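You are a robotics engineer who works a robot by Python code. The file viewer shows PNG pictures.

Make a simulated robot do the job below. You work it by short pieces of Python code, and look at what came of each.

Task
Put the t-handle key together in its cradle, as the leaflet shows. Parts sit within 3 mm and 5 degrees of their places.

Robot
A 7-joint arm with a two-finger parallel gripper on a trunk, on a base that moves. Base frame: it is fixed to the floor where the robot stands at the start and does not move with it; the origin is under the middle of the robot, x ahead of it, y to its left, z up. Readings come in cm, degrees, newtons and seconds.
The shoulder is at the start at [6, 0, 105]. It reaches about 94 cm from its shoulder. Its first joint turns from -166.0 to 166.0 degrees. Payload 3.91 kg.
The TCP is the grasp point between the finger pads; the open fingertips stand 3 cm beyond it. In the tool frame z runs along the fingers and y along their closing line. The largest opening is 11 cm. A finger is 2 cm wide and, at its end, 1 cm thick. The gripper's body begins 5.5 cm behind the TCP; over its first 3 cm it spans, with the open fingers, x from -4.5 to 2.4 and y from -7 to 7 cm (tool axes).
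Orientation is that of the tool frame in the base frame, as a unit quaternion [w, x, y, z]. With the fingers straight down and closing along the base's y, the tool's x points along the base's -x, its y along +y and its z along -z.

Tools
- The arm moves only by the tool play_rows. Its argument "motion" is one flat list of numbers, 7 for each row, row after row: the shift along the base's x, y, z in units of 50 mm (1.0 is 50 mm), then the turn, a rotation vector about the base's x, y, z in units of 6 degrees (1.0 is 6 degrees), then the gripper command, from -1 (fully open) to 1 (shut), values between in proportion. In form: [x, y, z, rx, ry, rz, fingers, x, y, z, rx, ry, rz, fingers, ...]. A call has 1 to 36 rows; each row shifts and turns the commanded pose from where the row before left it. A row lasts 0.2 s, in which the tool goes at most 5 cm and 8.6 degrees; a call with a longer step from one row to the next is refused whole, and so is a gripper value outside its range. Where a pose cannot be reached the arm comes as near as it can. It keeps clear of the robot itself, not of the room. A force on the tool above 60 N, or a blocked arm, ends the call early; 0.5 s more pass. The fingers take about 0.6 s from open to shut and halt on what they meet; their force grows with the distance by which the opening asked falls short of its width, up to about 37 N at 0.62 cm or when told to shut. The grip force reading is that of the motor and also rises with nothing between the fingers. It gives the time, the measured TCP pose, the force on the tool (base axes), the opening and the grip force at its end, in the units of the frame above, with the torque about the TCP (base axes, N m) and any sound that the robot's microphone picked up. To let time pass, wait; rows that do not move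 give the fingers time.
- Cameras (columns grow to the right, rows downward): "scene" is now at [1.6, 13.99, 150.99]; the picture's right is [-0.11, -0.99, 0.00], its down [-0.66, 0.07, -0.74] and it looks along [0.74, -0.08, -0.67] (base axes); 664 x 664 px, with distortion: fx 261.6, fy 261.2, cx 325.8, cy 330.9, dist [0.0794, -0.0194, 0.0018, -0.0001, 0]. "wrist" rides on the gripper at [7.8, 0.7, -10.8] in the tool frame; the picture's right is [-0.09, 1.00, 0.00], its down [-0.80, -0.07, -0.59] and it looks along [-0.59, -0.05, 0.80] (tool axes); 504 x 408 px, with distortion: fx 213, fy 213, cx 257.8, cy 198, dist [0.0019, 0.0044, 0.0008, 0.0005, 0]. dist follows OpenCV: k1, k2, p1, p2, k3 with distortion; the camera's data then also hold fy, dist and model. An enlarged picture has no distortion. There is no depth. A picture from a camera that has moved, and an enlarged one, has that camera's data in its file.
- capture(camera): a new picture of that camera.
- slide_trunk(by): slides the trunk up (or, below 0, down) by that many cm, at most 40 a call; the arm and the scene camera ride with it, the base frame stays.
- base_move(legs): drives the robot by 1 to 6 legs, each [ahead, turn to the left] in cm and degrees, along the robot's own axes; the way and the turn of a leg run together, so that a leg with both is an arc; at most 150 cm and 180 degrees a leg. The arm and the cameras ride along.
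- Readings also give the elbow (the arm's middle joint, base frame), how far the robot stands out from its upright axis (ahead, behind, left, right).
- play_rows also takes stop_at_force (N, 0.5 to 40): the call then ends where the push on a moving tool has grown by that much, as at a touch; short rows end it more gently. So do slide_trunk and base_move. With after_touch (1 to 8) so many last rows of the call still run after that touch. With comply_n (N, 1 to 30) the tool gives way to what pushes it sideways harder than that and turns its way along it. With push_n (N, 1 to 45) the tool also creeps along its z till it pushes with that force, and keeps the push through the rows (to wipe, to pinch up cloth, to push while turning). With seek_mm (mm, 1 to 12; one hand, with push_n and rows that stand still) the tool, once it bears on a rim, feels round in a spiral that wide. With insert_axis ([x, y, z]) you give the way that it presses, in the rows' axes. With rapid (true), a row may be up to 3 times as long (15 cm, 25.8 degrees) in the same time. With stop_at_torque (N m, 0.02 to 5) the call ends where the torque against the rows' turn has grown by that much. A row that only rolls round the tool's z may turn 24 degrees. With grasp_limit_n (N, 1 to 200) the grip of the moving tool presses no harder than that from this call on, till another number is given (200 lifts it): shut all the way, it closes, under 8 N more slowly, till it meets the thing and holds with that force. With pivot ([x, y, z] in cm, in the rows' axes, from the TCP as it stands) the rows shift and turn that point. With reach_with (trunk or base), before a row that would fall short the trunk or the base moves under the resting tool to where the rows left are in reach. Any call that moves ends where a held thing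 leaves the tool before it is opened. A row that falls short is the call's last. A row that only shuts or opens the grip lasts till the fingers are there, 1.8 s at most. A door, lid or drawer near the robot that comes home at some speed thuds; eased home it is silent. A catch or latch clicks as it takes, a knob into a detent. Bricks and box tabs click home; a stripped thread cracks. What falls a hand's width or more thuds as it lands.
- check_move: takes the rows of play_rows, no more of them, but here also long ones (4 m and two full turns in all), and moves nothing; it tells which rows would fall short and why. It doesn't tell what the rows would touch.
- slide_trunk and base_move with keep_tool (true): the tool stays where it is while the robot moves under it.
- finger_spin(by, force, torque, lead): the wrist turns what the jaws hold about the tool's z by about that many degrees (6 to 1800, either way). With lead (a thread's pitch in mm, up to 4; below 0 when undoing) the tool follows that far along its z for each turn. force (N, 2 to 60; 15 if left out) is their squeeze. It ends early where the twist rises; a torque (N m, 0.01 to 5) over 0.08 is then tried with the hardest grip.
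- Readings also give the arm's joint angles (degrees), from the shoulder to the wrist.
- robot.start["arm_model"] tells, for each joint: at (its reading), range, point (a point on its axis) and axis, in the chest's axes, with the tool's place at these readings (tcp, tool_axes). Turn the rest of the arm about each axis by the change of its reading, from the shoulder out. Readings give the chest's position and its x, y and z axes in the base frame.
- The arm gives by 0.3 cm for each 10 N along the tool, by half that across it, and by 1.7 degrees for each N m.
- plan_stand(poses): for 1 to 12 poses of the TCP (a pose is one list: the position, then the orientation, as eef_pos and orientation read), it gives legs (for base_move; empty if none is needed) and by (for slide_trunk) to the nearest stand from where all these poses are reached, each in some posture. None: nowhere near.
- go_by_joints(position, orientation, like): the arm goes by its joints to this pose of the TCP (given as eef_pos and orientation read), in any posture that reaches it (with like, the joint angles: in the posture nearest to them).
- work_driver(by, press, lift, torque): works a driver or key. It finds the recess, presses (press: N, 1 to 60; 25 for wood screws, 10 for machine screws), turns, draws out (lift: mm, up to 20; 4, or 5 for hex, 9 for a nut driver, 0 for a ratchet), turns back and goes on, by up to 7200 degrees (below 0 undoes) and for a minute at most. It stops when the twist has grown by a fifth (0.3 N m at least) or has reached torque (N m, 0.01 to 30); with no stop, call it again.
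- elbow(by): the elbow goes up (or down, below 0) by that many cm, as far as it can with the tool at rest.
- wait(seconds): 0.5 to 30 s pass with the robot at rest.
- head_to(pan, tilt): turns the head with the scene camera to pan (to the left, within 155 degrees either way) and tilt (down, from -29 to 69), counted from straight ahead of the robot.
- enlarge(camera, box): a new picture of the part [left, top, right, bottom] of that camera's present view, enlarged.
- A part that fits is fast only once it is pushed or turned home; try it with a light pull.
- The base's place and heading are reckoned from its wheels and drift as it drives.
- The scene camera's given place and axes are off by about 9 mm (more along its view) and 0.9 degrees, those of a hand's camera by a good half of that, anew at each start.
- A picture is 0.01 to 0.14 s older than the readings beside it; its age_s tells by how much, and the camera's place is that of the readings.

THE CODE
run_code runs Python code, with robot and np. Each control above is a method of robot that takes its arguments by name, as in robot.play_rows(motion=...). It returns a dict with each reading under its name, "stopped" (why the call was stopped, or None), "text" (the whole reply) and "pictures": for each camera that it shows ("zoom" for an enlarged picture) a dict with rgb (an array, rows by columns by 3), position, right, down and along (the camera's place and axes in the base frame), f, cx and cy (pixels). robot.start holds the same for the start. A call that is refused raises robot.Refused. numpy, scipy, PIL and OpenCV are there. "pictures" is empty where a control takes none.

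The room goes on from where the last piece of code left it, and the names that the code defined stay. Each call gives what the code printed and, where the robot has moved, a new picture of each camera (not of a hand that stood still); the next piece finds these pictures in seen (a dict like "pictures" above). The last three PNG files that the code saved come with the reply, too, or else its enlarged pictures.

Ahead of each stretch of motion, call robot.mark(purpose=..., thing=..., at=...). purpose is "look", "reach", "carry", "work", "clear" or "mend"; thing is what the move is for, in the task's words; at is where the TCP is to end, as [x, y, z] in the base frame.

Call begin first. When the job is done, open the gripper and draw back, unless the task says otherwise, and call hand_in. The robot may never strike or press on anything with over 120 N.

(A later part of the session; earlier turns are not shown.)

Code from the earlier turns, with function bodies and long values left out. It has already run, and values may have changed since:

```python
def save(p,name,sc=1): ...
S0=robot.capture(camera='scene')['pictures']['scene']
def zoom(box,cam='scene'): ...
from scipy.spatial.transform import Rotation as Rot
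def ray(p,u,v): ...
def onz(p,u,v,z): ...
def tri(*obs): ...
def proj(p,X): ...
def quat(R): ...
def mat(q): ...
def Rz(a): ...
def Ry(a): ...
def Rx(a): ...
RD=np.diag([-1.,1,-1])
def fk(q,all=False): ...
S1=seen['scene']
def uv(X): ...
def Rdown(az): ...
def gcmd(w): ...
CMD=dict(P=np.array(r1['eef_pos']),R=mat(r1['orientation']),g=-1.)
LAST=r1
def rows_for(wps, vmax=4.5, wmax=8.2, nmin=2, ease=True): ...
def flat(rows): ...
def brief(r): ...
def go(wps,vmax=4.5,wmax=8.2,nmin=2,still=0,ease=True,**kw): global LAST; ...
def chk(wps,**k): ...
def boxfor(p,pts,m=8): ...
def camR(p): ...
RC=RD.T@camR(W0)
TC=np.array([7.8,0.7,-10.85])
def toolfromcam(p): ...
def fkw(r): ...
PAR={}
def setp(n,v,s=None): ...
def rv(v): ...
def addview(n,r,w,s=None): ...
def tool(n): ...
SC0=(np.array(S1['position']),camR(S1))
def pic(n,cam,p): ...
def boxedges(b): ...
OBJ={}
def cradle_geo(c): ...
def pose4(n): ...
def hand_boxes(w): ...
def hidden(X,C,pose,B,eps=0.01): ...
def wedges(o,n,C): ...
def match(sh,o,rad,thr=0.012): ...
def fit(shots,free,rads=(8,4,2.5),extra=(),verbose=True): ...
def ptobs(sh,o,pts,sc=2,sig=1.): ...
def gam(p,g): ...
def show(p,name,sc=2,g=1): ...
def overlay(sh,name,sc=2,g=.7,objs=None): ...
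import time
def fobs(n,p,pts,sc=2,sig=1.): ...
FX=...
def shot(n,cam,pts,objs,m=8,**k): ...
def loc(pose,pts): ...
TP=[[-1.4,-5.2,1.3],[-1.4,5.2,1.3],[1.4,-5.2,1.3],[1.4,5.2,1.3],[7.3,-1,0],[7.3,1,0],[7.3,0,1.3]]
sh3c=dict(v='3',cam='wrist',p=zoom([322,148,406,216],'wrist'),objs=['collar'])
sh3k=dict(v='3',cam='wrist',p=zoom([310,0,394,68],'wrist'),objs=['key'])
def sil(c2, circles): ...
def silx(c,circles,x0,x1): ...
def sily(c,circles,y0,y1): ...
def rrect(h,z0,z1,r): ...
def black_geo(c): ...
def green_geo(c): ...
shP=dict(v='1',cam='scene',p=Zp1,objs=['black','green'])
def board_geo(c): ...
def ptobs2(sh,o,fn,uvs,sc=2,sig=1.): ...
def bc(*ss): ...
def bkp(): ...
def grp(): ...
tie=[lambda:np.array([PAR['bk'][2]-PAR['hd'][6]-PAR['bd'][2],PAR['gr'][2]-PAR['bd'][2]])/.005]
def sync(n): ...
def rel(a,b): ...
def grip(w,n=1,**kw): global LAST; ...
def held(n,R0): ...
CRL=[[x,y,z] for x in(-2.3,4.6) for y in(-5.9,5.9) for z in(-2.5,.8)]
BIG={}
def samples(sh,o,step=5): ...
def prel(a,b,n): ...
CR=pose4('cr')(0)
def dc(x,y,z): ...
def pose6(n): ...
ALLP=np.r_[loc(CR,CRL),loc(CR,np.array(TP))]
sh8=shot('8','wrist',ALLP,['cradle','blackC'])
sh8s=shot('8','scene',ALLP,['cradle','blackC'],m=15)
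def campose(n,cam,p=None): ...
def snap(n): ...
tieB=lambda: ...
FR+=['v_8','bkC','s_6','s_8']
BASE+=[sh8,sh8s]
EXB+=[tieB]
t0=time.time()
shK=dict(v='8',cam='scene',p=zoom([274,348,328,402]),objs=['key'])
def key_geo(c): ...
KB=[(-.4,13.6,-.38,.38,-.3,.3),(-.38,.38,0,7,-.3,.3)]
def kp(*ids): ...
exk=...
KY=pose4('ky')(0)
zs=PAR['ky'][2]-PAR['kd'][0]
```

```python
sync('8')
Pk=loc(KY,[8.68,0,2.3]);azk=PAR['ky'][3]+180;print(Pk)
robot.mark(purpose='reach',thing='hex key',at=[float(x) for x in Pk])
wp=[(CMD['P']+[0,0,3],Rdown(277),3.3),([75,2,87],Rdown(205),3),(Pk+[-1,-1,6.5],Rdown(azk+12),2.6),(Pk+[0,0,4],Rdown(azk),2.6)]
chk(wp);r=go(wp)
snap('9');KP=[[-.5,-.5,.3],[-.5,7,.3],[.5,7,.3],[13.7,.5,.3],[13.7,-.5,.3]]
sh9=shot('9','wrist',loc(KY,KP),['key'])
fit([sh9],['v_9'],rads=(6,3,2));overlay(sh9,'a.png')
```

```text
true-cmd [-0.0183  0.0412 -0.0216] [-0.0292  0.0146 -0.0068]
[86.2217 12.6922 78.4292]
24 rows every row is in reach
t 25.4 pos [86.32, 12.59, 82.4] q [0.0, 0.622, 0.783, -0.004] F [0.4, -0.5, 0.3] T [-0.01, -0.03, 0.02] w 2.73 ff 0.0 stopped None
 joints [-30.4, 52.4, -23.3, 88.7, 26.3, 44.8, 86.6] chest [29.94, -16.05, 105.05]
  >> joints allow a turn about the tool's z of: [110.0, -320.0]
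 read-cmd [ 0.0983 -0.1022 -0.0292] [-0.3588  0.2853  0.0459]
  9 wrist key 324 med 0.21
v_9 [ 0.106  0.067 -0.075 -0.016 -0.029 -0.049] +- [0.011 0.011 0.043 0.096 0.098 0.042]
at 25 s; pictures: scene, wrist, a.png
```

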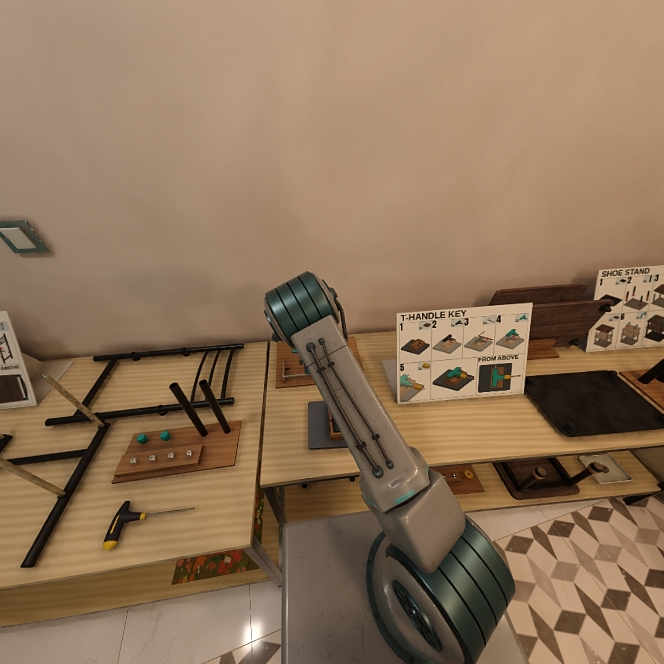

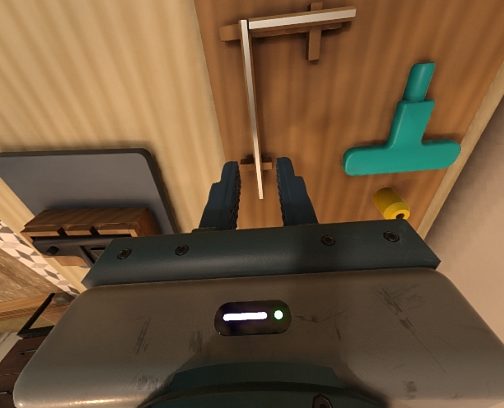

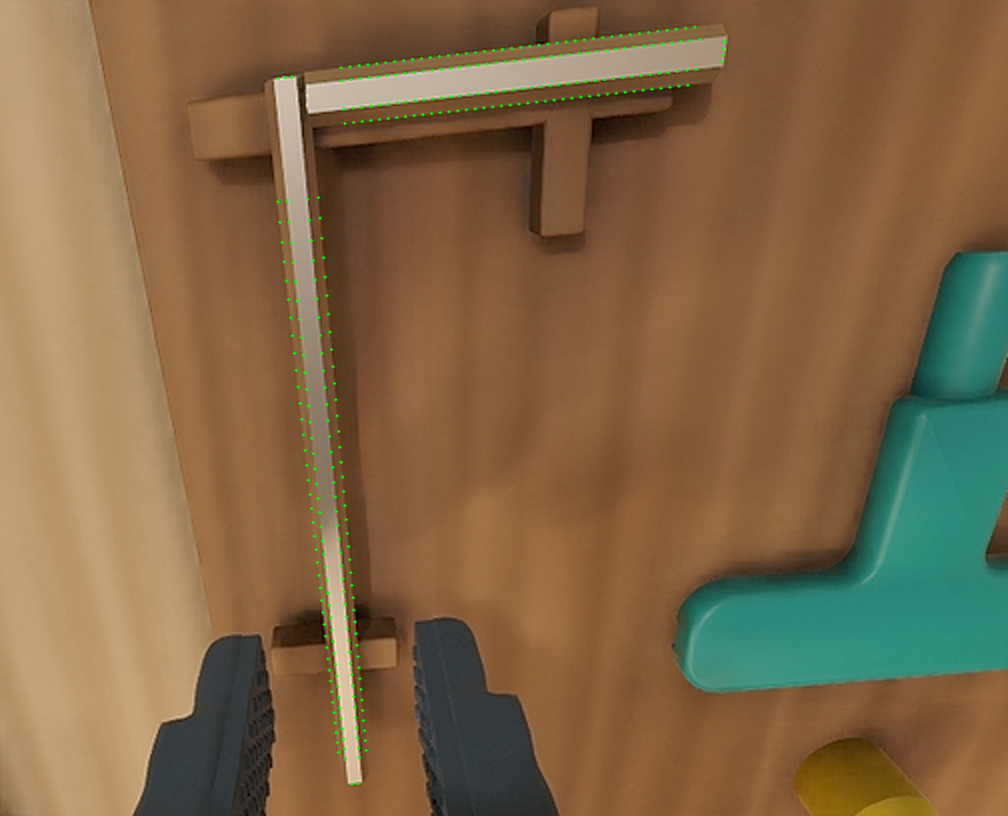

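```python
setp('cd',[1.2,3.4,2.6,.8,.39,.82],[.2,.3,.3,.2,.1,.05])
def circ(r,z,n=24): 
    t=np.arange(n+1)*2*np.pi/n;r=r*1.004;return [((r*np.cos(t[i]),r*np.sin(t[i]),z),(r*np.cos(t[i+1]),r*np.sin(t[i+1]),z)) for i in range(n)]
def collar_geo(c):
    R,L,z1,rt,rh,rb=PAR['cd']
    E=[((*p,.1),(*p,z1-.05)) for p in sil(c[:2],[(0,0,R)])]+circ(rt,L)+circ(rh,L)+circ(R,z1)+circ(R,0)
    B=[]
    for a in np.radians([10,25,45,65,80]):
        for rr,za,zb in((R,0,z1),((R+rt)/2,0,(z1+L)/2),(rt,0,L)): B.append((-rr*np.cos(a),rr*np.cos(a),-rr*np.sin(a),rr*np.sin(a),za,zb))
    return E,B
for k in('collar','collarH','collarC'):BIG[k]=[(-1.25,1.25,-1.25,1.25,-.03,3.5)]
setp('co',[100.64,8.83,74.62,0],[2,2,2,.01]);OBJ['collar']=(pose4('co'),collar_geo)
GR=pose4('gr')(0);CP=[[x,y,z] for x in(-1.3,1.3) for y in(-1.3,1.3) for z in(0,3.4)]
sh9g=shot('9','wrist',loc(GR,TP),['green']);sh9c=shot('9','wrist',loc(pose4('co')(0),CP),['collar'],m=15);sh9r=shot('9','wrist',ALLP,['cradle','blackC'])
shP['objs']=['black','green','board','collar']
tieC=lambda:(PAR['co'][2]-PAR['bd'][2])/.005
fit([dict(shP,objs=['collar']),sh3c],['co','cd'],rads=(10,6,3),extra=[tieC])
EXB=FX+tie+[tieB,tieC];FR=[f for f in FR if f!='colp']+['v_9','ky','kd','co','cd'];BASE+=[sh9,sh9g,sh9c,sh9r,shK,sh3k,sh3c]
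t0=time.time();fit(BASE,FR,rads=(5,3,2),extra=EXB);print(time.time()-t0)
overlay(sh3c,'a.png');overlay(sh9g,'b.png');overlay(sh9r,'c.png',2,.5)
```

```text
1 scene collar 89 med 0.22
  3 wrist collar 204 med 0.12
co [100.773   8.873  74.619   0.   ] +- [0.007 0.003 0.005 0.01 ]
cd [1.203 3.293 2.589 0.851 0.401 0.82 ] +- [0.002 0.007 0.008 0.003 0.004 0.05 ]
  1 scene cradle 510 med 0.23
  1 wrist cradle 371 med 0.22
  2 wrist cradle 434 med 0.23
  3 wrist black 292 med 0.24
  3 wrist green 163 med 0.01
  1 scene black 136 med 0.22
  1 scene green 58 med 0.25
  1 scene board 197 med 0.23
  1 scene collar 89 med 0.24
  3 wrist board 54 med 0.23
  4 wrist black 265 med 0.23
  6 wrist cradle 216 med 0.24
  6 wrist blackH 208 med 0.25
  6 scene cradle 396 med 0.25
  6 scene blackH 50 med 0.20
  8 wrist cradle 221 med 0.23
  8 wrist blackC 226 med 0.25
  8 scene cradle 337 med 0.23
  8 scene blackC 40 med 0.65
  9 wrist key 325 med 0.18
  9 wrist green 160 med 0.20
  9 wrist collar 110 med 0.21
  9 wrist cradle 194 med 0.26
  9 wrist blackC 4 med 1.68
  8 scene key 292 med 0.26
  3 wrist key 36 med 0.07
  3 wrist collar 202 med 0.17
cr [ 69.949   1.233  77.882 -80.128] +- [0.03  0.028 0.078 0.073]
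crd [1.38  5.079 0.586 0.737 1.28  0.384 2.619 4.407 2.013 1.199 2.196 4.494 5.793 2.499] +- [0.003 0.007 0.003 0.005 0.006 0.007 0.011 0.011 0.007 0.008 0.004 0.007 0.008 0.008]
he [ 0.092 -0.091 -0.524 -0.365  0.308  0.049] +- [0.032 0.02  0.076 0.054 0.059 0.07 ]
sc [ 0.611  1.308 -0.565  0.268  0.447 -0.682] +- [0.094 0.092 0.133 0.045 0.053 0.073]
v_1 [ 0.049 -0.017  0.052  0.071 -0.03   0.023] +- [0.049 0.048 0.048 0.07  0.071 0.059]
v_2 [ 0.017  0.093  0.023  0.074 -0.003  0.019] +- [0.033 0.032 0.03  0.087 0.075 0.055]
v_3 [-0.046 -0.024 -0.014  0.043  0.012  0.044] +- [0.033 0.031 0.03  0.06  0.072 0.051]
fg [0.975 2.967 0.07 ] +- [0.009 0.058 0.018]
bd [94.726 10.039 74.732 13.02 ] +- [0.04  0.036 0.08  0.086]
bdd [10.971 16.008  0.694] +- [0.019 0.023 0.02 ]
bk [ 96.226  -0.056  75.945 163.097] +- [0.036 0.032 0.08  0.088]
gr [ 99.367  13.637  74.73  103.535] +- [0.045 0.04  0.08  0.092]
hd [1.309 4.984 1.206 4.984 7.495 0.802 1.213 0.369 0.263 0.3  ] +- [0.004 0.011 0.003 0.01  0.013 0.002 0.009 0.001 0.01  0.1  ]
v_4 [ 0.002  0.015  0.026  0.008  0.001 -0.025] +- [0.034 0.031 0.033 0.092 0.092 0.069]
v_6 [ 0.036  0.066 -0.045 -0.041 -0.021  0.008] +- [0.032 0.035 0.027 0.084 0.081 0.058]
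bkH [-2.851 -0.005  2.282 -0.686 -0.129  0.001] +- [0.027 0.009 0.074 0.28  0.219 0.09 ]
v_8 [-0.003 -0.032  0.025 -0.015 -0.037  0.021] +- [0.032 0.034 0.027 0.079 0.078 0.058]
bkC [-0.051  0.055  1.219 -0.004  0.002 -0.218] +- [0.007 0.008 0.009 0.049 0.049 0.083]
s_6 [ 0.002  0.031 -0.001] +- [0.007 0.004 0.01 ]
s_8 [-0.028  0.02   0.   ] +- [0.007 0.004 0.01 ]
v_9 [ 0.062  0.054 -0.02  -0.019  0.019 -0.064] +- [0.034 0.041 0.026 0.069 0.062 0.046]
ky [ 84.212  21.165  76.24  -76.959] +- [0.042 0.04  0.079 0.08 ]
kd [ 0.303 13.498  6.788  0.297] +- [0.001 0.022 0.021 0.015]
co [100.713   8.882  74.735  -0.   ] +- [0.043 0.038 0.08  0.01 ]
cd [1.201 3.297 2.592 0.85  0.401 0.82 ] +- [0.002 0.008 0.007 0.003 0.004 0.05 ]
13.875657796859741
at 25 s; pictures: a.png, b.png, c.png
```

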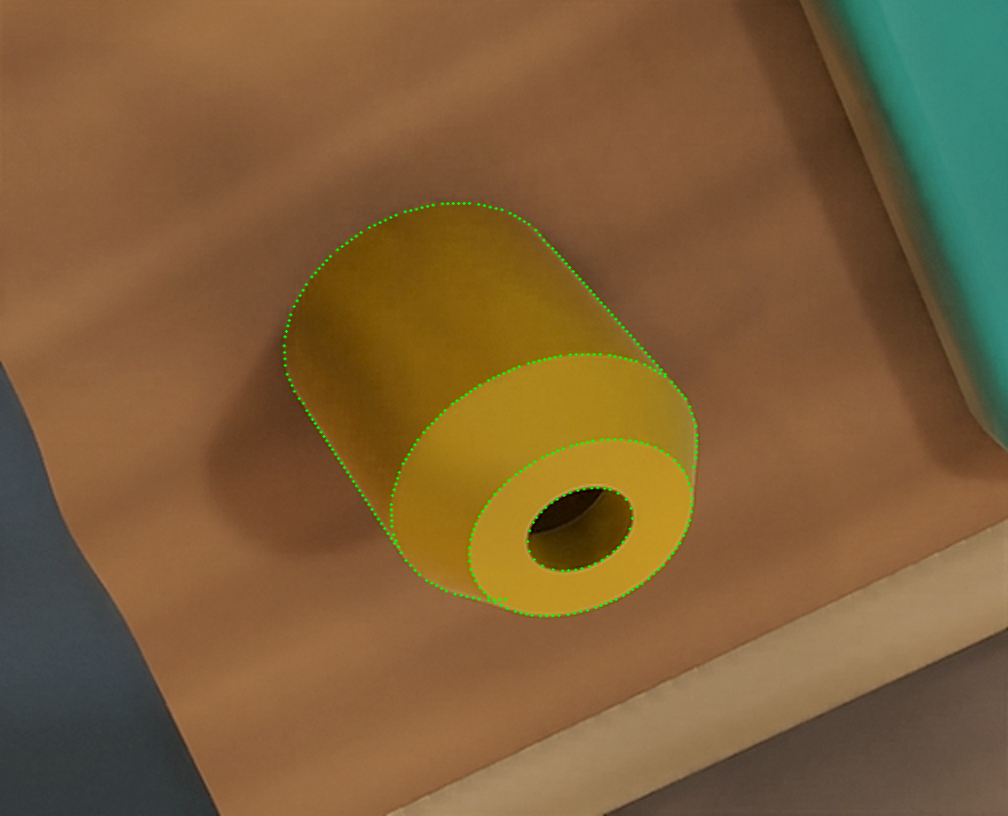

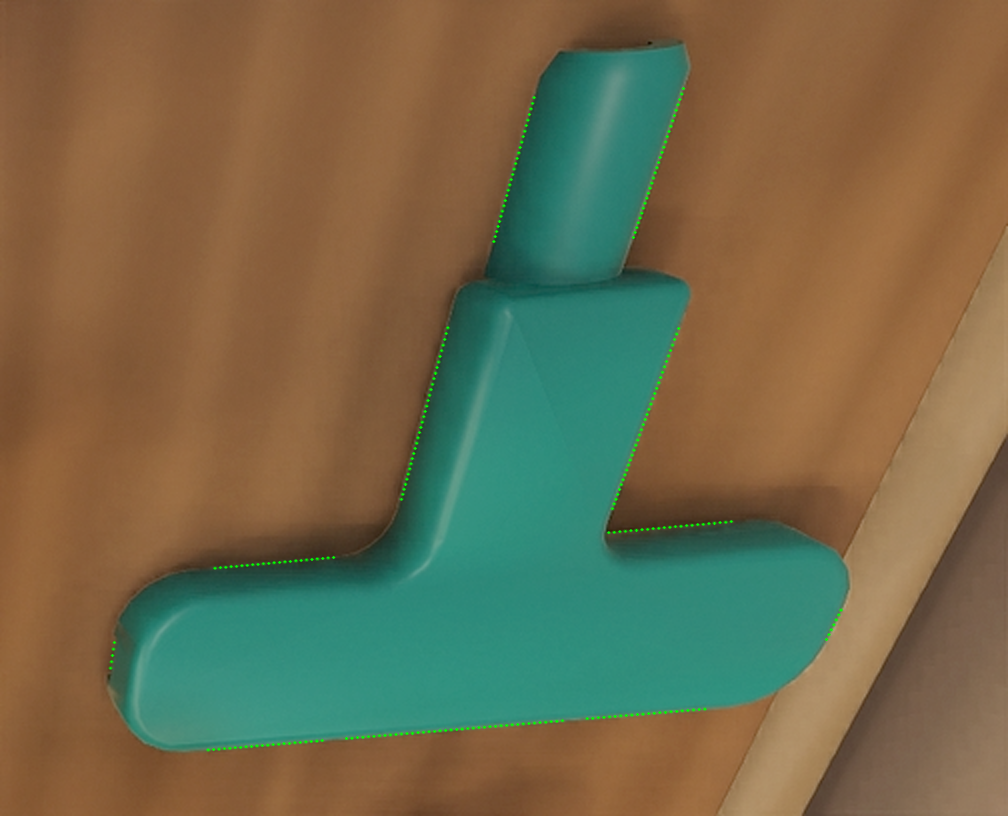

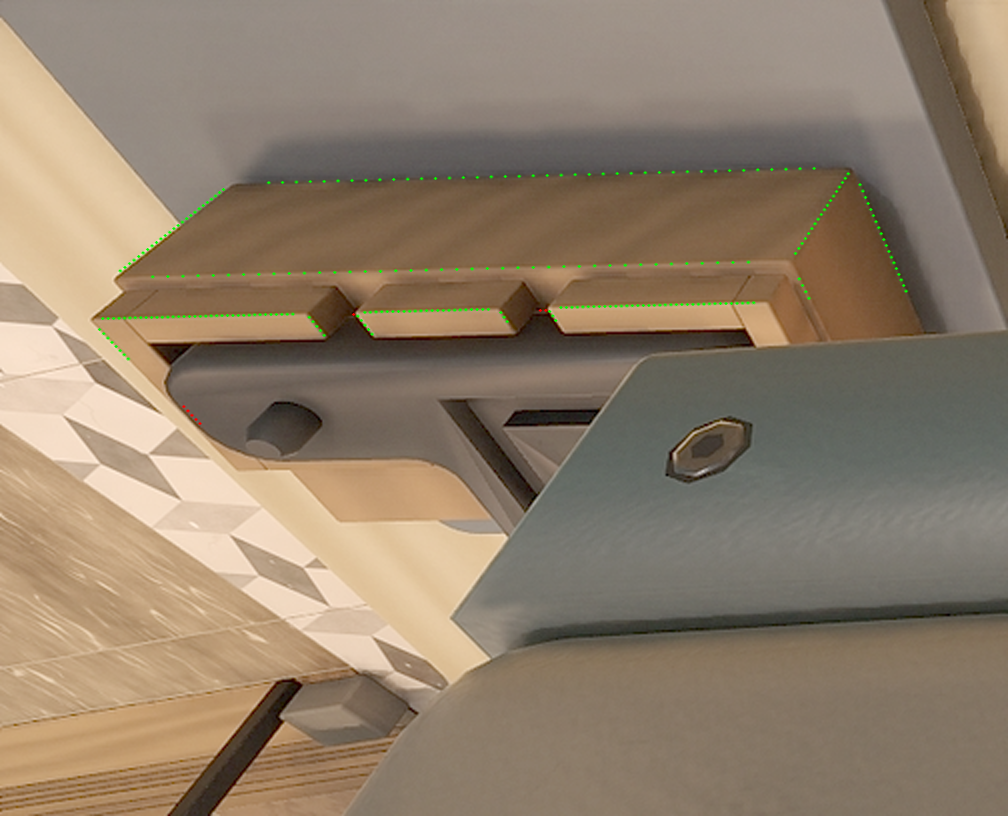

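```python
sync('9');KY=pose4('ky')(0);CR=pose4('cr')(0)
Pk=loc(KY,[8.68,0,2.3]);azk=PAR['ky'][3]+180
r=go([(Pk+[0,0,2],Rdown(azk),2.2),(Pk,Rdown(azk),2.0)],vmax=1.2,stop_at_force=5)
snap('10');sh10=shot('10','wrist',loc(KY,KP),['key'])
fit([sh10],['v_10'],rads=(6,3,2));overlay(sh10,'a.png');pk_,Rk_=rel(tool('10'),KY);print(pk_,Rk_)
```

```text
true-cmd [ 0.0784 -0.0486 -0.1133] [-0.2973  0.2979 -0.0202]
t 27.3 pos [86.03, 12.77, 78.53] q [0.001, 0.622, 0.783, 0.003] F [0.3, 0.2, 0.4] T [0.04, 0.02, 0.01] w 2.12 ff 0.2 stopped None
 joints [-29.3, 55.9, -21.4, 88.8, 27.9, 40.4, 85.4] chest [29.96, -16.04, 105.04]
  >> joints allow a turn about the tool's z of: [110.0, -320.0]
 read-cmd [-0.1406  0.0608 -0.0098] [ 0.1978 -0.3036  0.033 ]
  10 wrist key 319 med 0.22
v_10 [ 0.004  0.051 -0.04  -0.016  0.005 -0.004] +- [0.006 0.005 0.031 0.096 0.098 0.039]
[8.6311 0.0558 2.3154] [[-1.     -0.0002  0.0022]
 [-0.0002  1.      0.0049]
 [-0.0022  0.0049 -1.    ]]
at 27 s; pictures: scene, wrist, a.png
```

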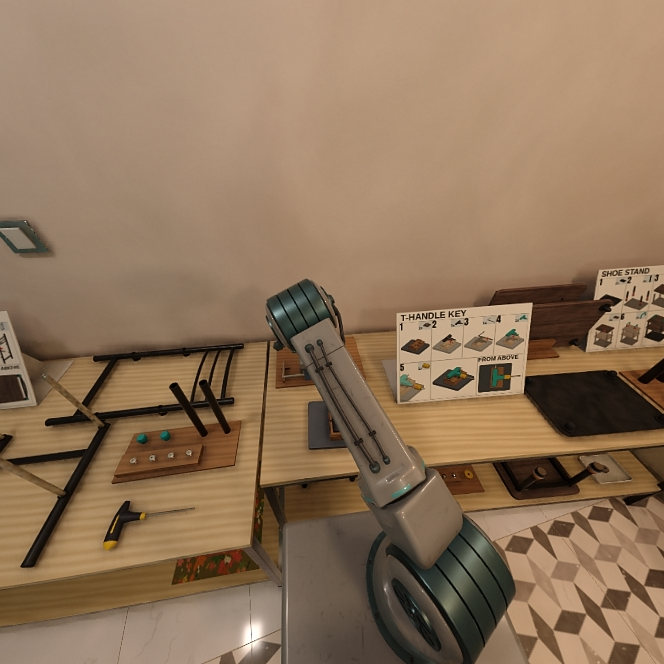

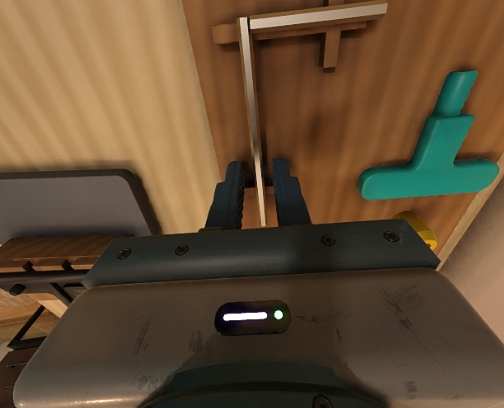

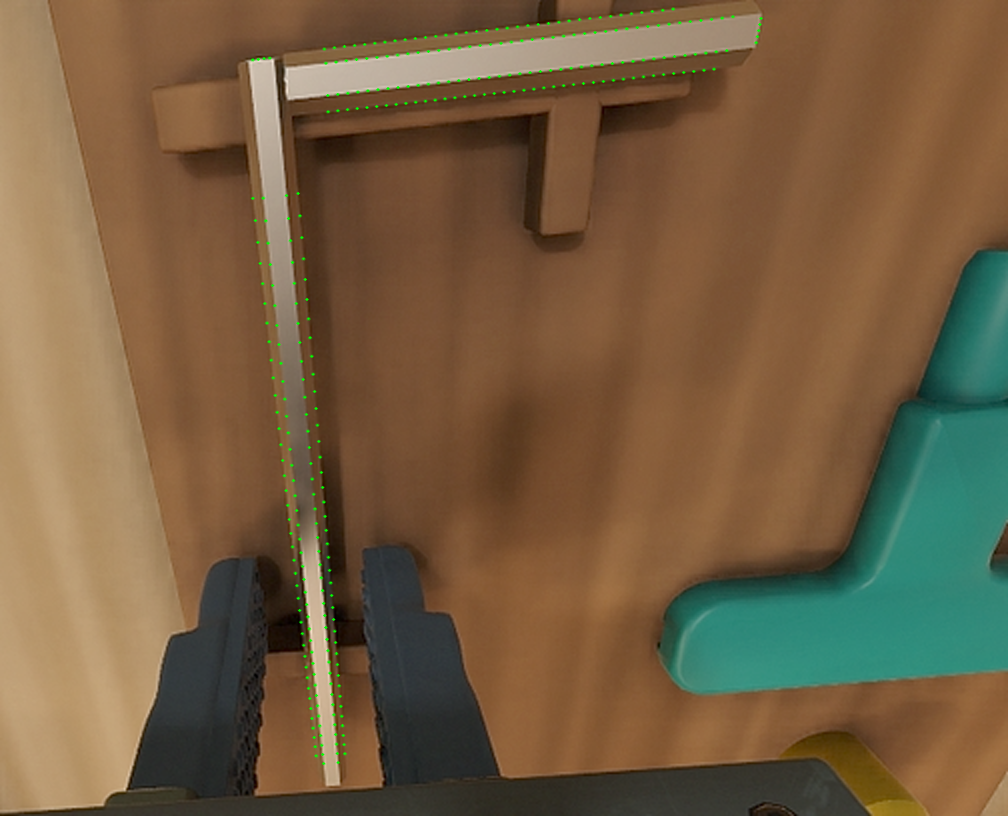

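```python
r=grip(0,grasp_limit_n=28)
setp('kyH',list(pk_)+[0,0,0],[.3,.3,.1,3,3,3]);OBJ['keyH']=(held('kyH',RD),key_geo)
def keyheld(v):
    P,R=tool(v);d=PAR['kyH'];Q=rv(d[3:])@RD;return P+R@(np.array([0,d[1],d[2]])-Q@np.array([d[0],0,0])),R@Q
OBJ['keyH']=(keyheld,key_geo);setp('kyH',[8.63,0,2.33,0,0,0],[.05,.05,.03,5,5,3])
snap('11');sh11=shot('11','wrist',loc(KY,KP),['keyH']);fit([sh11],['kyH'],rads=(8,4,2));overlay(sh11,'a.png')
if abs(PAR['kyH'][3:]).max()<2 and .4<r['grip_width']<.9:
    Pp=loc(OBJ['blackC'][0](0),[8.63,0,2.33])
    robot.mark(purpose='carry',thing='hex key',at=[float(x) for x in Pp])
    r=go([(CMD['P']+[0,0,2.5],CMD['R'])],vmax=1.2)
    snap('12');sh12=shot('12','wrist',loc(keyheld('12'),KP),['keyH'],m=14);fit([sh12],['kyH'],rads=(8,4,2));overlay(sh12,'b.png')
```

```text
t 28.1 pos [86.05, 12.74, 78.63] q [0.0, 0.622, 0.783, 0.002] F [-0.2, 0.8, 0.4] T [-0.04, 0.03, -0.01] w 0.58 ff 28.9 stopped None
 joints [-29.4, 55.8, -21.4, 88.7, 27.9, 40.5, 85.5] chest [29.95, -16.04, 105.04]
  >> mean force: [0.29, -0.37, 0.27]
  >> joints allow a turn about the tool's z of: [110.0, -320.0]
 read-cmd [-0.1206  0.0308  0.0902] [ 0.1794 -0.1426  0.033 ]
  11 wrist keyH 282 med 0.21
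kyH [ 8.612 -0.013  2.331  0.303 -0.029  0.119] +- [0.004 0.005 0.029 0.59  0.418 0.048]
t 29.3 pos [86.08, 12.65, 80.98] q [0.001, 0.622, 0.783, 0.001] F [-0.8, 0.3, -0.2] T [-0.04, -0.02, 0.01] w 0.58 ff 29.8 stopped None
 joints [-30.0, 53.3, -22.5, 89.2, 27.0, 42.6, 86.1] chest [29.96, -16.03, 105.04]
  >> joints allow a turn about the tool's z of: [110.0, -320.0]
 read-cmd [-0.0906 -0.0592 -0.0598] [ 0.0184 -0.161   0.033 ]
  12 wrist keyH 275 med 0.22
kyH [ 8.611 -0.011  2.329  0.265 -0.01   0.066] +- [0.004 0.005 0.029 0.609 0.429 0.049]
at 29 s; pictures: scene, wrist, a.png, b.png
```

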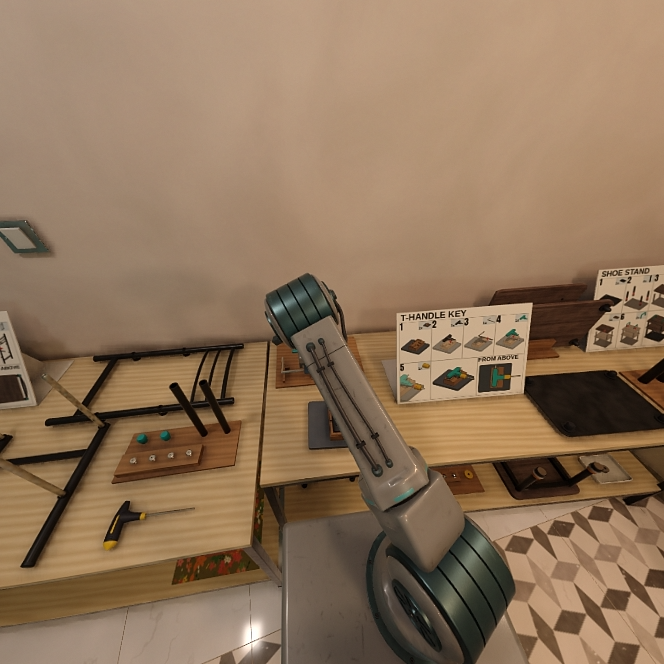

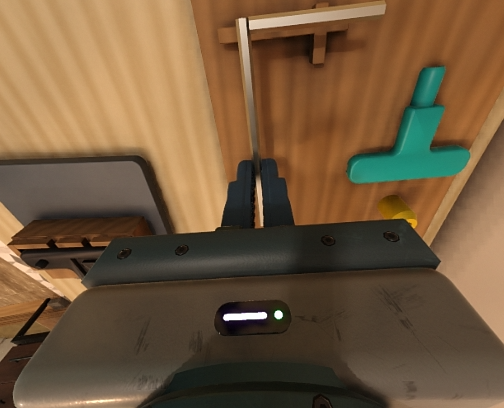

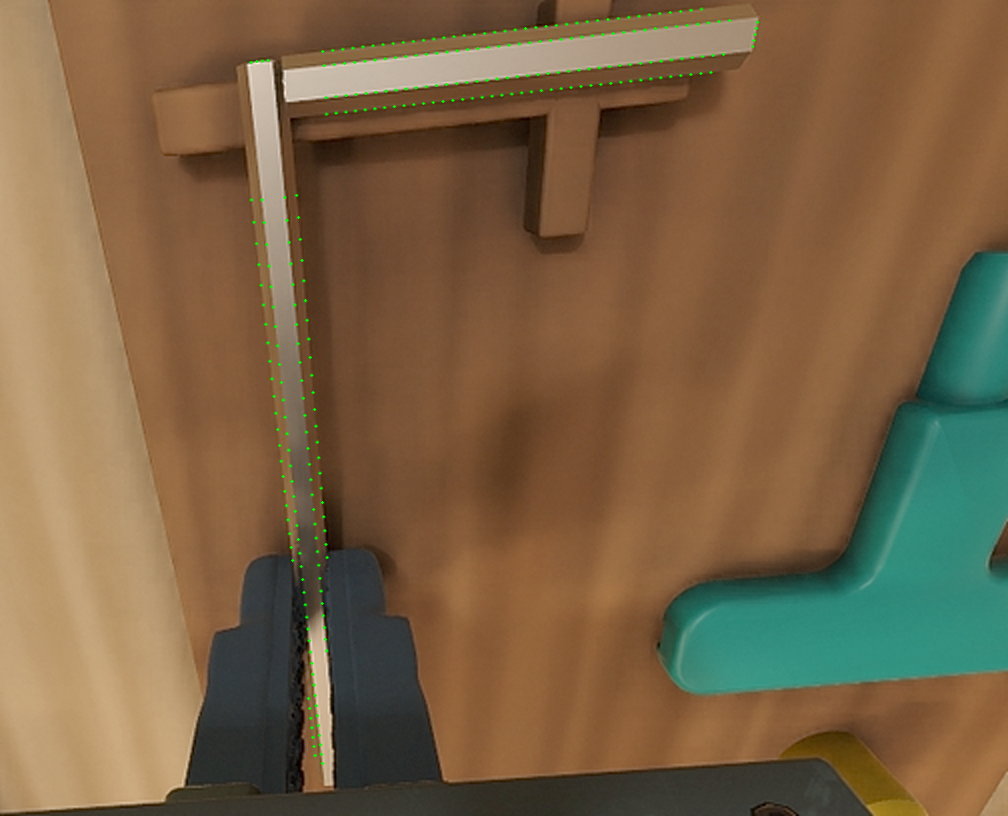

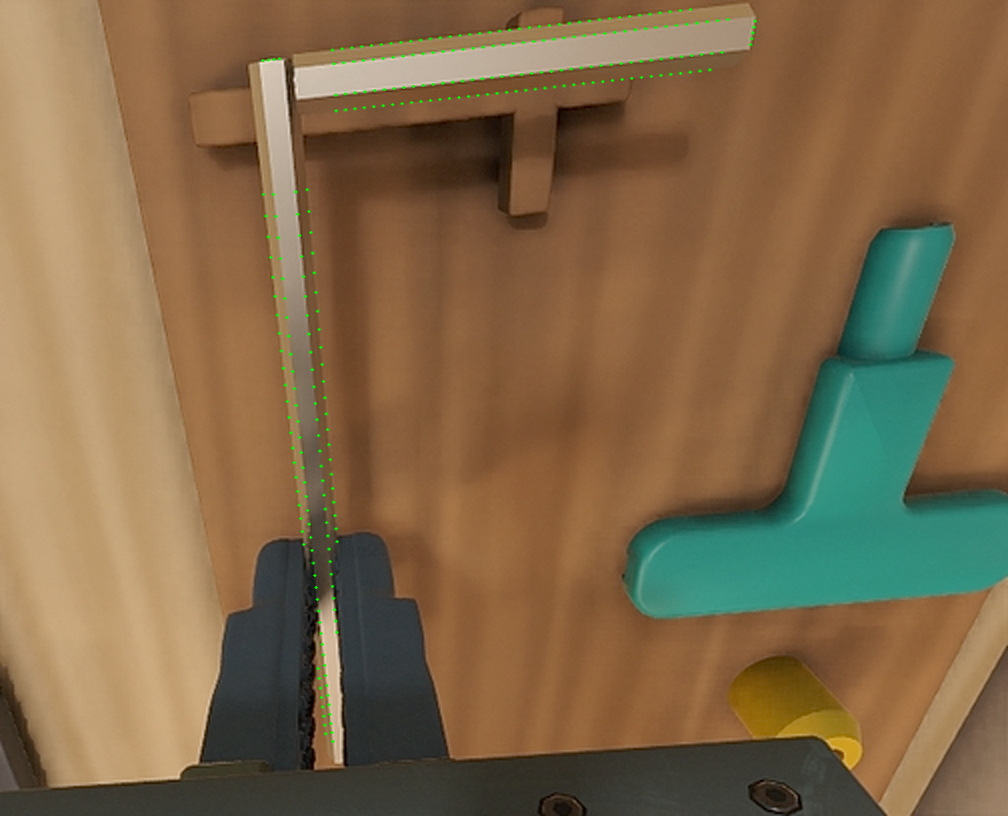

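```python
CMD['R']=rv([.12,-.2,.02])@CMD['R'];CMD['P']=CMD['P']+[-.08,.03,0]
def tool_for(o,n,target):
    p,R=rel(tool(n),OBJ[o][0](n));Rt=target[1]@R.T;return target[0]-Rt@p,Rt
BK=OBJ['blackC'][0](0)
Pt,Rt=tool_for('keyH','12',BK);print(Pt,np.degrees(Rot.from_matrix(Rt@RD.T).as_rotvec()))
wp=[([82.5,7.5,85],Rt),(Pt+[.6,.8,3.4],Rt),(Pt+[0,0,1.3],Rt)]
chk(wp);r=go(wp,vmax=3.5)
snap('13');sh13=shot('13','wrist',np.r_[loc(keyheld('13'),KP),ALLP],['cradle','blackC','keyH'])
sh13b=shot('13','wrist',loc(BK,[[-1.5,-1.5,0],[-1.5,7,1],[8,0,0]]),['cradle','blackC','keyH'])
sh13s=shot('13','scene',np.r_[loc(keyheld('13'),KP),ALLP],['cradle','blackC','keyH'])
fit([sh13,sh13b,sh13s],['v_13','s_13','kyH'],rads=(8,4,2));prel('blackC','keyH','13');overlay(sh13,'a.png',2,.6);overlay(sh13s,'b.png',1.5,.6)
```

```text
[71.4384 -7.1969 81.4299] [  0.2253  -0.1721 -80.2801]
8 rows every row is in reach
t 31.7 pos [71.44, -7.21, 82.79] q [-0.001, 0.644, 0.765, 0.001] F [0.0, -0.4, -0.6] T [-0.03, -0.01, 0.03] w 0.58 ff 29.2 stopped None
 joints [-14.3, 32.0, -18.2, 132.5, 31.0, 19.3, 62.9] chest [29.95, -16.05, 105.05]
  >> joints allow a turn about the tool's z of: [140.0, -330.0]
 read-cmd [ 0.0016 -0.0131  0.0601] [0.1049 0.2684 0.0973]
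  13 wrist cradle 210 med 0.15
  13 wrist blackC 147 med 0.61
  13 wrist keyH 282 med 0.23
  13 wrist cradle 178 med 0.18
  13 wrist blackC 183 med 0.80
  13 wrist keyH 251 med 0.22
  13 scene cradle 460 med 0.27
  13 scene blackC 140 med 0.72
  13 scene keyH 207 med 0.22
v_13 [ 0.034  0.007  0.001 -0.125  0.071 -0.123] +- [0.006 0.005 0.011 0.07  0.071 0.029]
s_13 [-0.01   0.031 -0.007] +- [0.006 0.002 0.01 ]
kyH [ 8.614 -0.009  2.363  0.039 -0.041  0.017] +- [0.002 0.003 0.017 0.227 0.177 0.029]
keyH in blackC [0.0025 0.0172 1.3827] [-0.0662  0.0521 -0.0315]
at 32 s; pictures: scene, wrist, a.png, b.png
```

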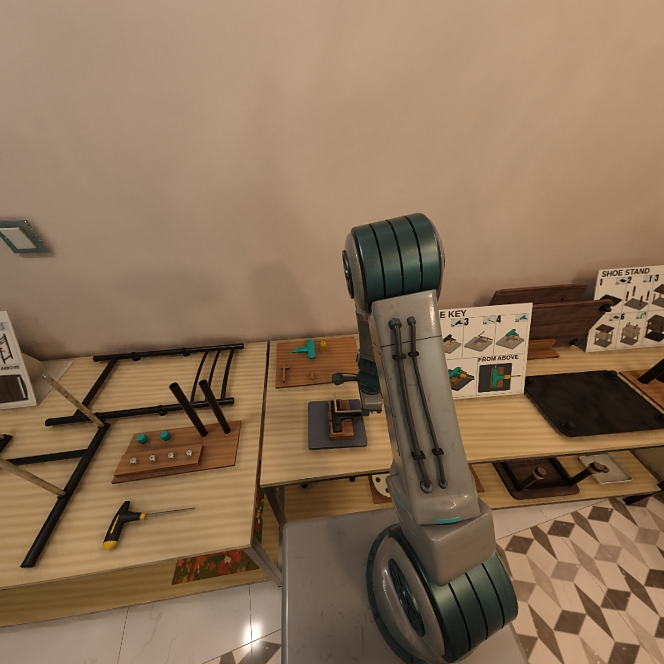

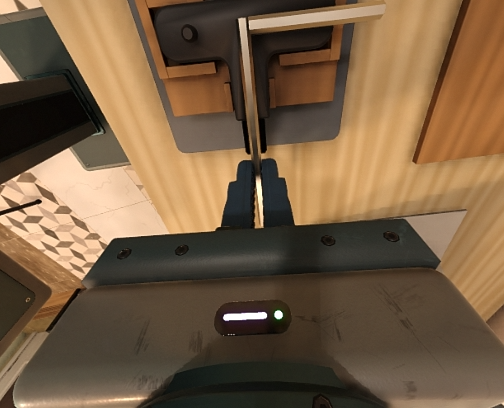

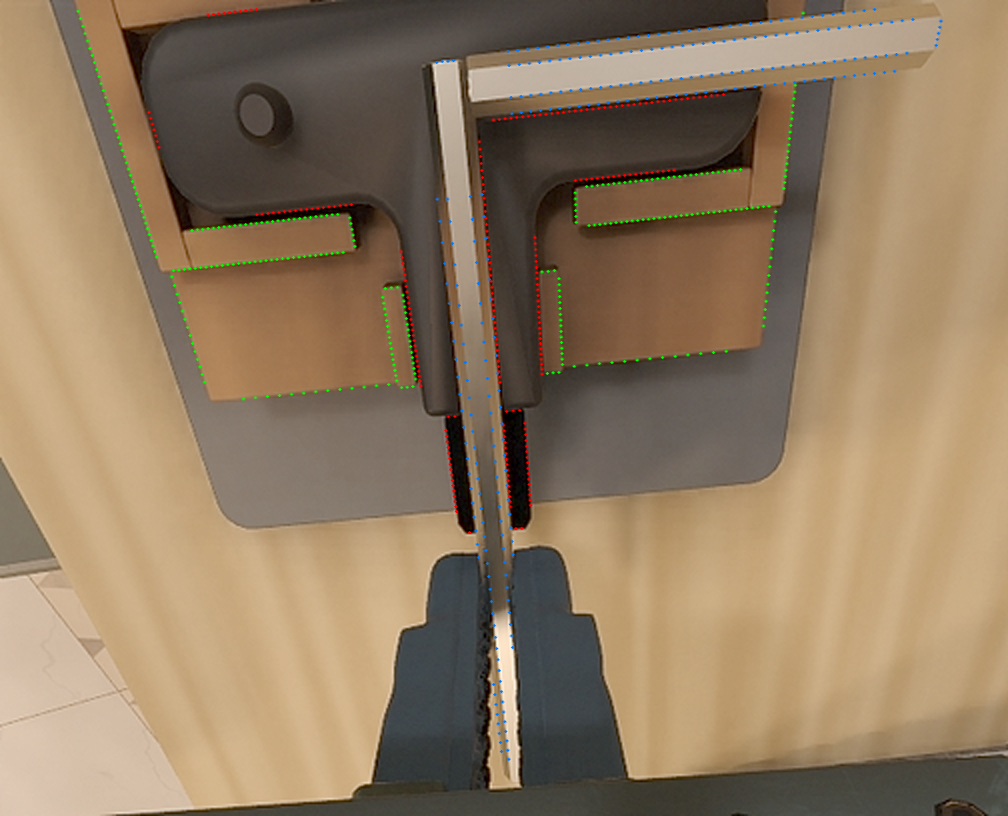

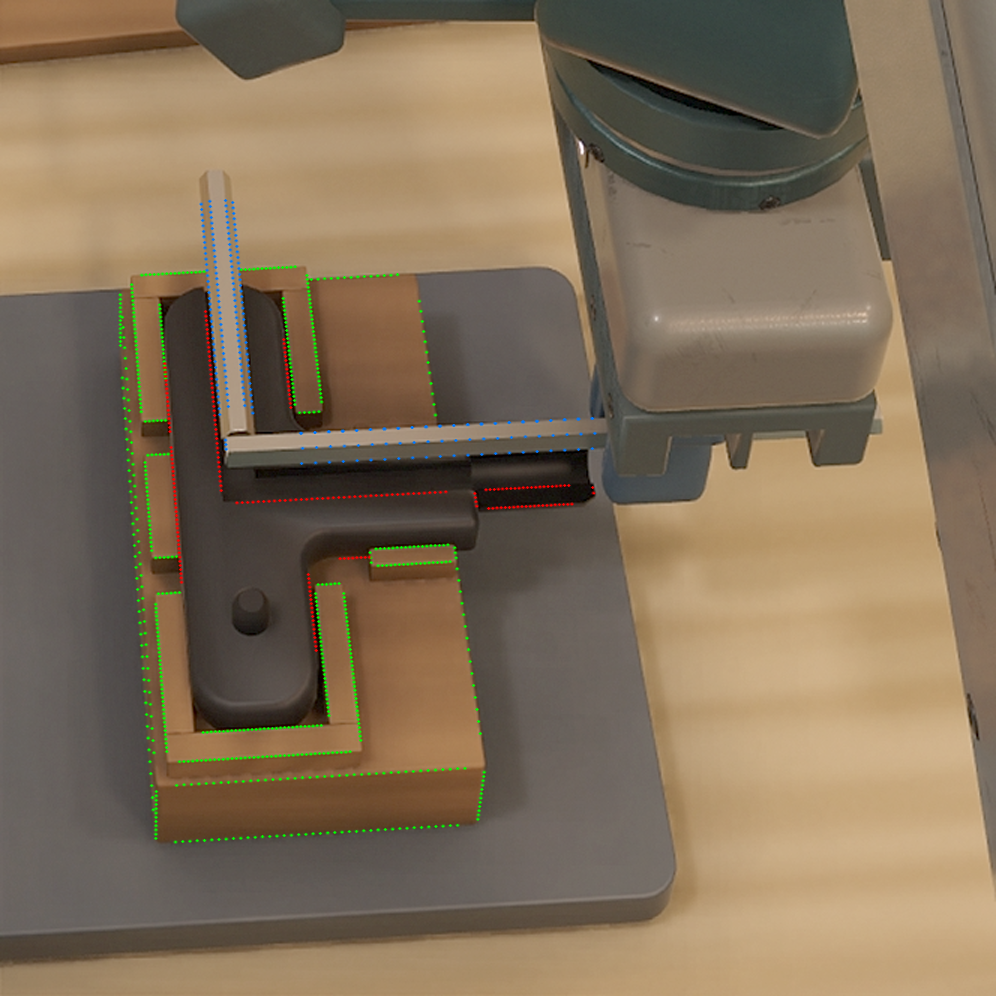

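```python
FR+=['v_13','s_13','kyH'];BASE+=[sh13,sh13b,sh13s]
EXB=FX+tie+[tieC]
t0=time.time();fit(BASE,FR,rads=(3,2),extra=EXB);print(time.time()-t0)
prel('blackC','keyH','13');overlay(sh13b,'a.png',2,.5);overlay(sh13s,'b.png',2,.5)
```

```text
1 scene cradle 509 med 0.23
  1 wrist cradle 372 med 0.03
  2 wrist cradle 433 med 0.23
  3 wrist black 292 med 0.15
  3 wrist green 163 med 0.23
  1 scene black 136 med 0.12
  1 scene green 59 med 0.26
  1 scene board 197 med 0.24
  1 scene collar 89 med 0.24
  3 wrist board 54 med 0.20
  4 wrist black 267 med 0.25
  6 wrist cradle 215 med 0.22
  6 wrist blackH 206 med 0.29
  6 scene cradle 395 med 0.25
  6 scene blackH 48 med 0.18
  8 wrist cradle 221 med 0.20
  8 wrist blackC 223 med 0.22
  8 scene cradle 341 med 0.24
  8 scene blackC 47 med 0.55
  9 wrist key 325 med 0.03
  9 wrist green 160 med 0.12
  9 wrist collar 107 med 0.21
  9 wrist cradle 191 med 0.23
  9 wrist blackC 7 med 0.45
  8 scene key 292 med 0.25
  3 wrist key 36 med 0.07
  3 wrist collar 201 med 0.05
  13 wrist cradle 209 med 0.22
  13 wrist blackC 112 med 0.36
  13 wrist keyH 280 med 0.22
  13 wrist cradle 178 med 0.21
  13 wrist blackC 129 med 0.22
  13 wrist keyH 251 med 0.21
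  13 scene cradle 470 med 0.25
  13 scene blackC 151 med 0.32
  13 scene keyH 207 med 0.24
cr [ 69.947   1.242  77.918 -80.122] +- [0.026 0.025 0.041 0.069]
crd [1.38  5.081 0.587 0.744 1.279 0.385 2.616 4.402 2.012 1.199 2.197 4.491 5.795 2.495] +- [0.003 0.007 0.002 0.005 0.004 0.005 0.008 0.01  0.005 0.007 0.004 0.006 0.008 0.008]
he [ 0.117 -0.085 -0.556 -0.357  0.257  0.063] +- [0.025 0.019 0.037 0.048 0.054 0.068]
sc [ 0.614  1.296 -0.557  0.28   0.44  -0.674] +- [0.085 0.084 0.109 0.041 0.048 0.069]
v_1 [ 0.042 -0.01   0.052  0.07  -0.009  0.026] +- [0.048 0.047 0.047 0.068 0.069 0.057]
v_2 [0.02  0.099 0.028 0.079 0.013 0.033] +- [0.031 0.03  0.029 0.087 0.075 0.052]
v_3 [-0.041 -0.017 -0.024  0.063  0.022  0.054] +- [0.031 0.03  0.028 0.057 0.071 0.049]
fg [0.977 2.951 0.077] +- [0.008 0.04  0.014]
bd [94.715 10.047 74.779 13.024] +- [0.038 0.035 0.044 0.083]
bdd [10.967 16.003  0.697] +- [0.018 0.022 0.02 ]
bk [ 96.222  -0.042  75.974 163.096] +- [0.035 0.031 0.044 0.087]
gr [ 99.359  13.646  74.778 103.569] +- [0.043 0.039 0.044 0.091]
hd [1.311 4.99  1.209 4.981 7.493 0.801 1.196 0.368 0.26  0.3  ] +- [0.003 0.011 0.003 0.009 0.012 0.002 0.009 0.001 0.009 0.1  ]
v_4 [ 0.013  0.021  0.013  0.011  0.015 -0.028] +- [0.032 0.03  0.031 0.091 0.092 0.068]
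v_6 [ 0.033  0.086 -0.044 -0.044 -0.032  0.017] +- [0.028 0.032 0.025 0.084 0.081 0.057]
bkH [-2.838 -0.002  2.242 -0.628 -0.192  0.   ] +- [0.021 0.009 0.035 0.28  0.213 0.09 ]
v_8 [-0.001 -0.014  0.039  0.005 -0.012  0.057] +- [0.027 0.031 0.025 0.078 0.071 0.051]
bkC [-0.039  0.055  1.27  -0.323  0.125 -0.199] +- [0.003 0.005 0.009 0.204 0.133 0.045]
s_6 [-0.001  0.031 -0.001] +- [0.007 0.004 0.01 ]
s_8 [-0.031  0.019  0.   ] +- [0.006 0.003 0.01 ]
v_9 [ 0.062  0.048 -0.024  0.01   0.031 -0.055] +- [0.032 0.036 0.024 0.066 0.058 0.043]
ky [ 84.21   21.173  76.269 -76.962] +- [0.039 0.039 0.043 0.077]
kd [ 0.304 13.492  6.789  0.298] +- [0.001 0.021 0.017 0.007]
co [100.704   8.893  74.78   -0.   ] +- [0.042 0.037 0.044 0.01 ]
cd [1.201 3.293 2.588 0.85  0.4   0.82 ] +- [0.002 0.008 0.007 0.003 0.004 0.05 ]
v_13 [ 0.025 -0.002  0.013 -0.076 -0.012 -0.081] +- [0.027 0.03  0.026 0.08  0.08  0.046]
s_13 [-0.009  0.029 -0.003] +- [0.006 0.003 0.01 ]
kyH [ 8.627 -0.006  2.334  0.178  0.003  0.029] +- [0.021 0.008 0.028 0.313 0.196 0.074]
16.693289756774902
keyH in blackC [-0.0106  0.0012  1.3489] [ 0.2043  0.0094 -0.0247]
at 32 s; pictures: a.png, b.png
```

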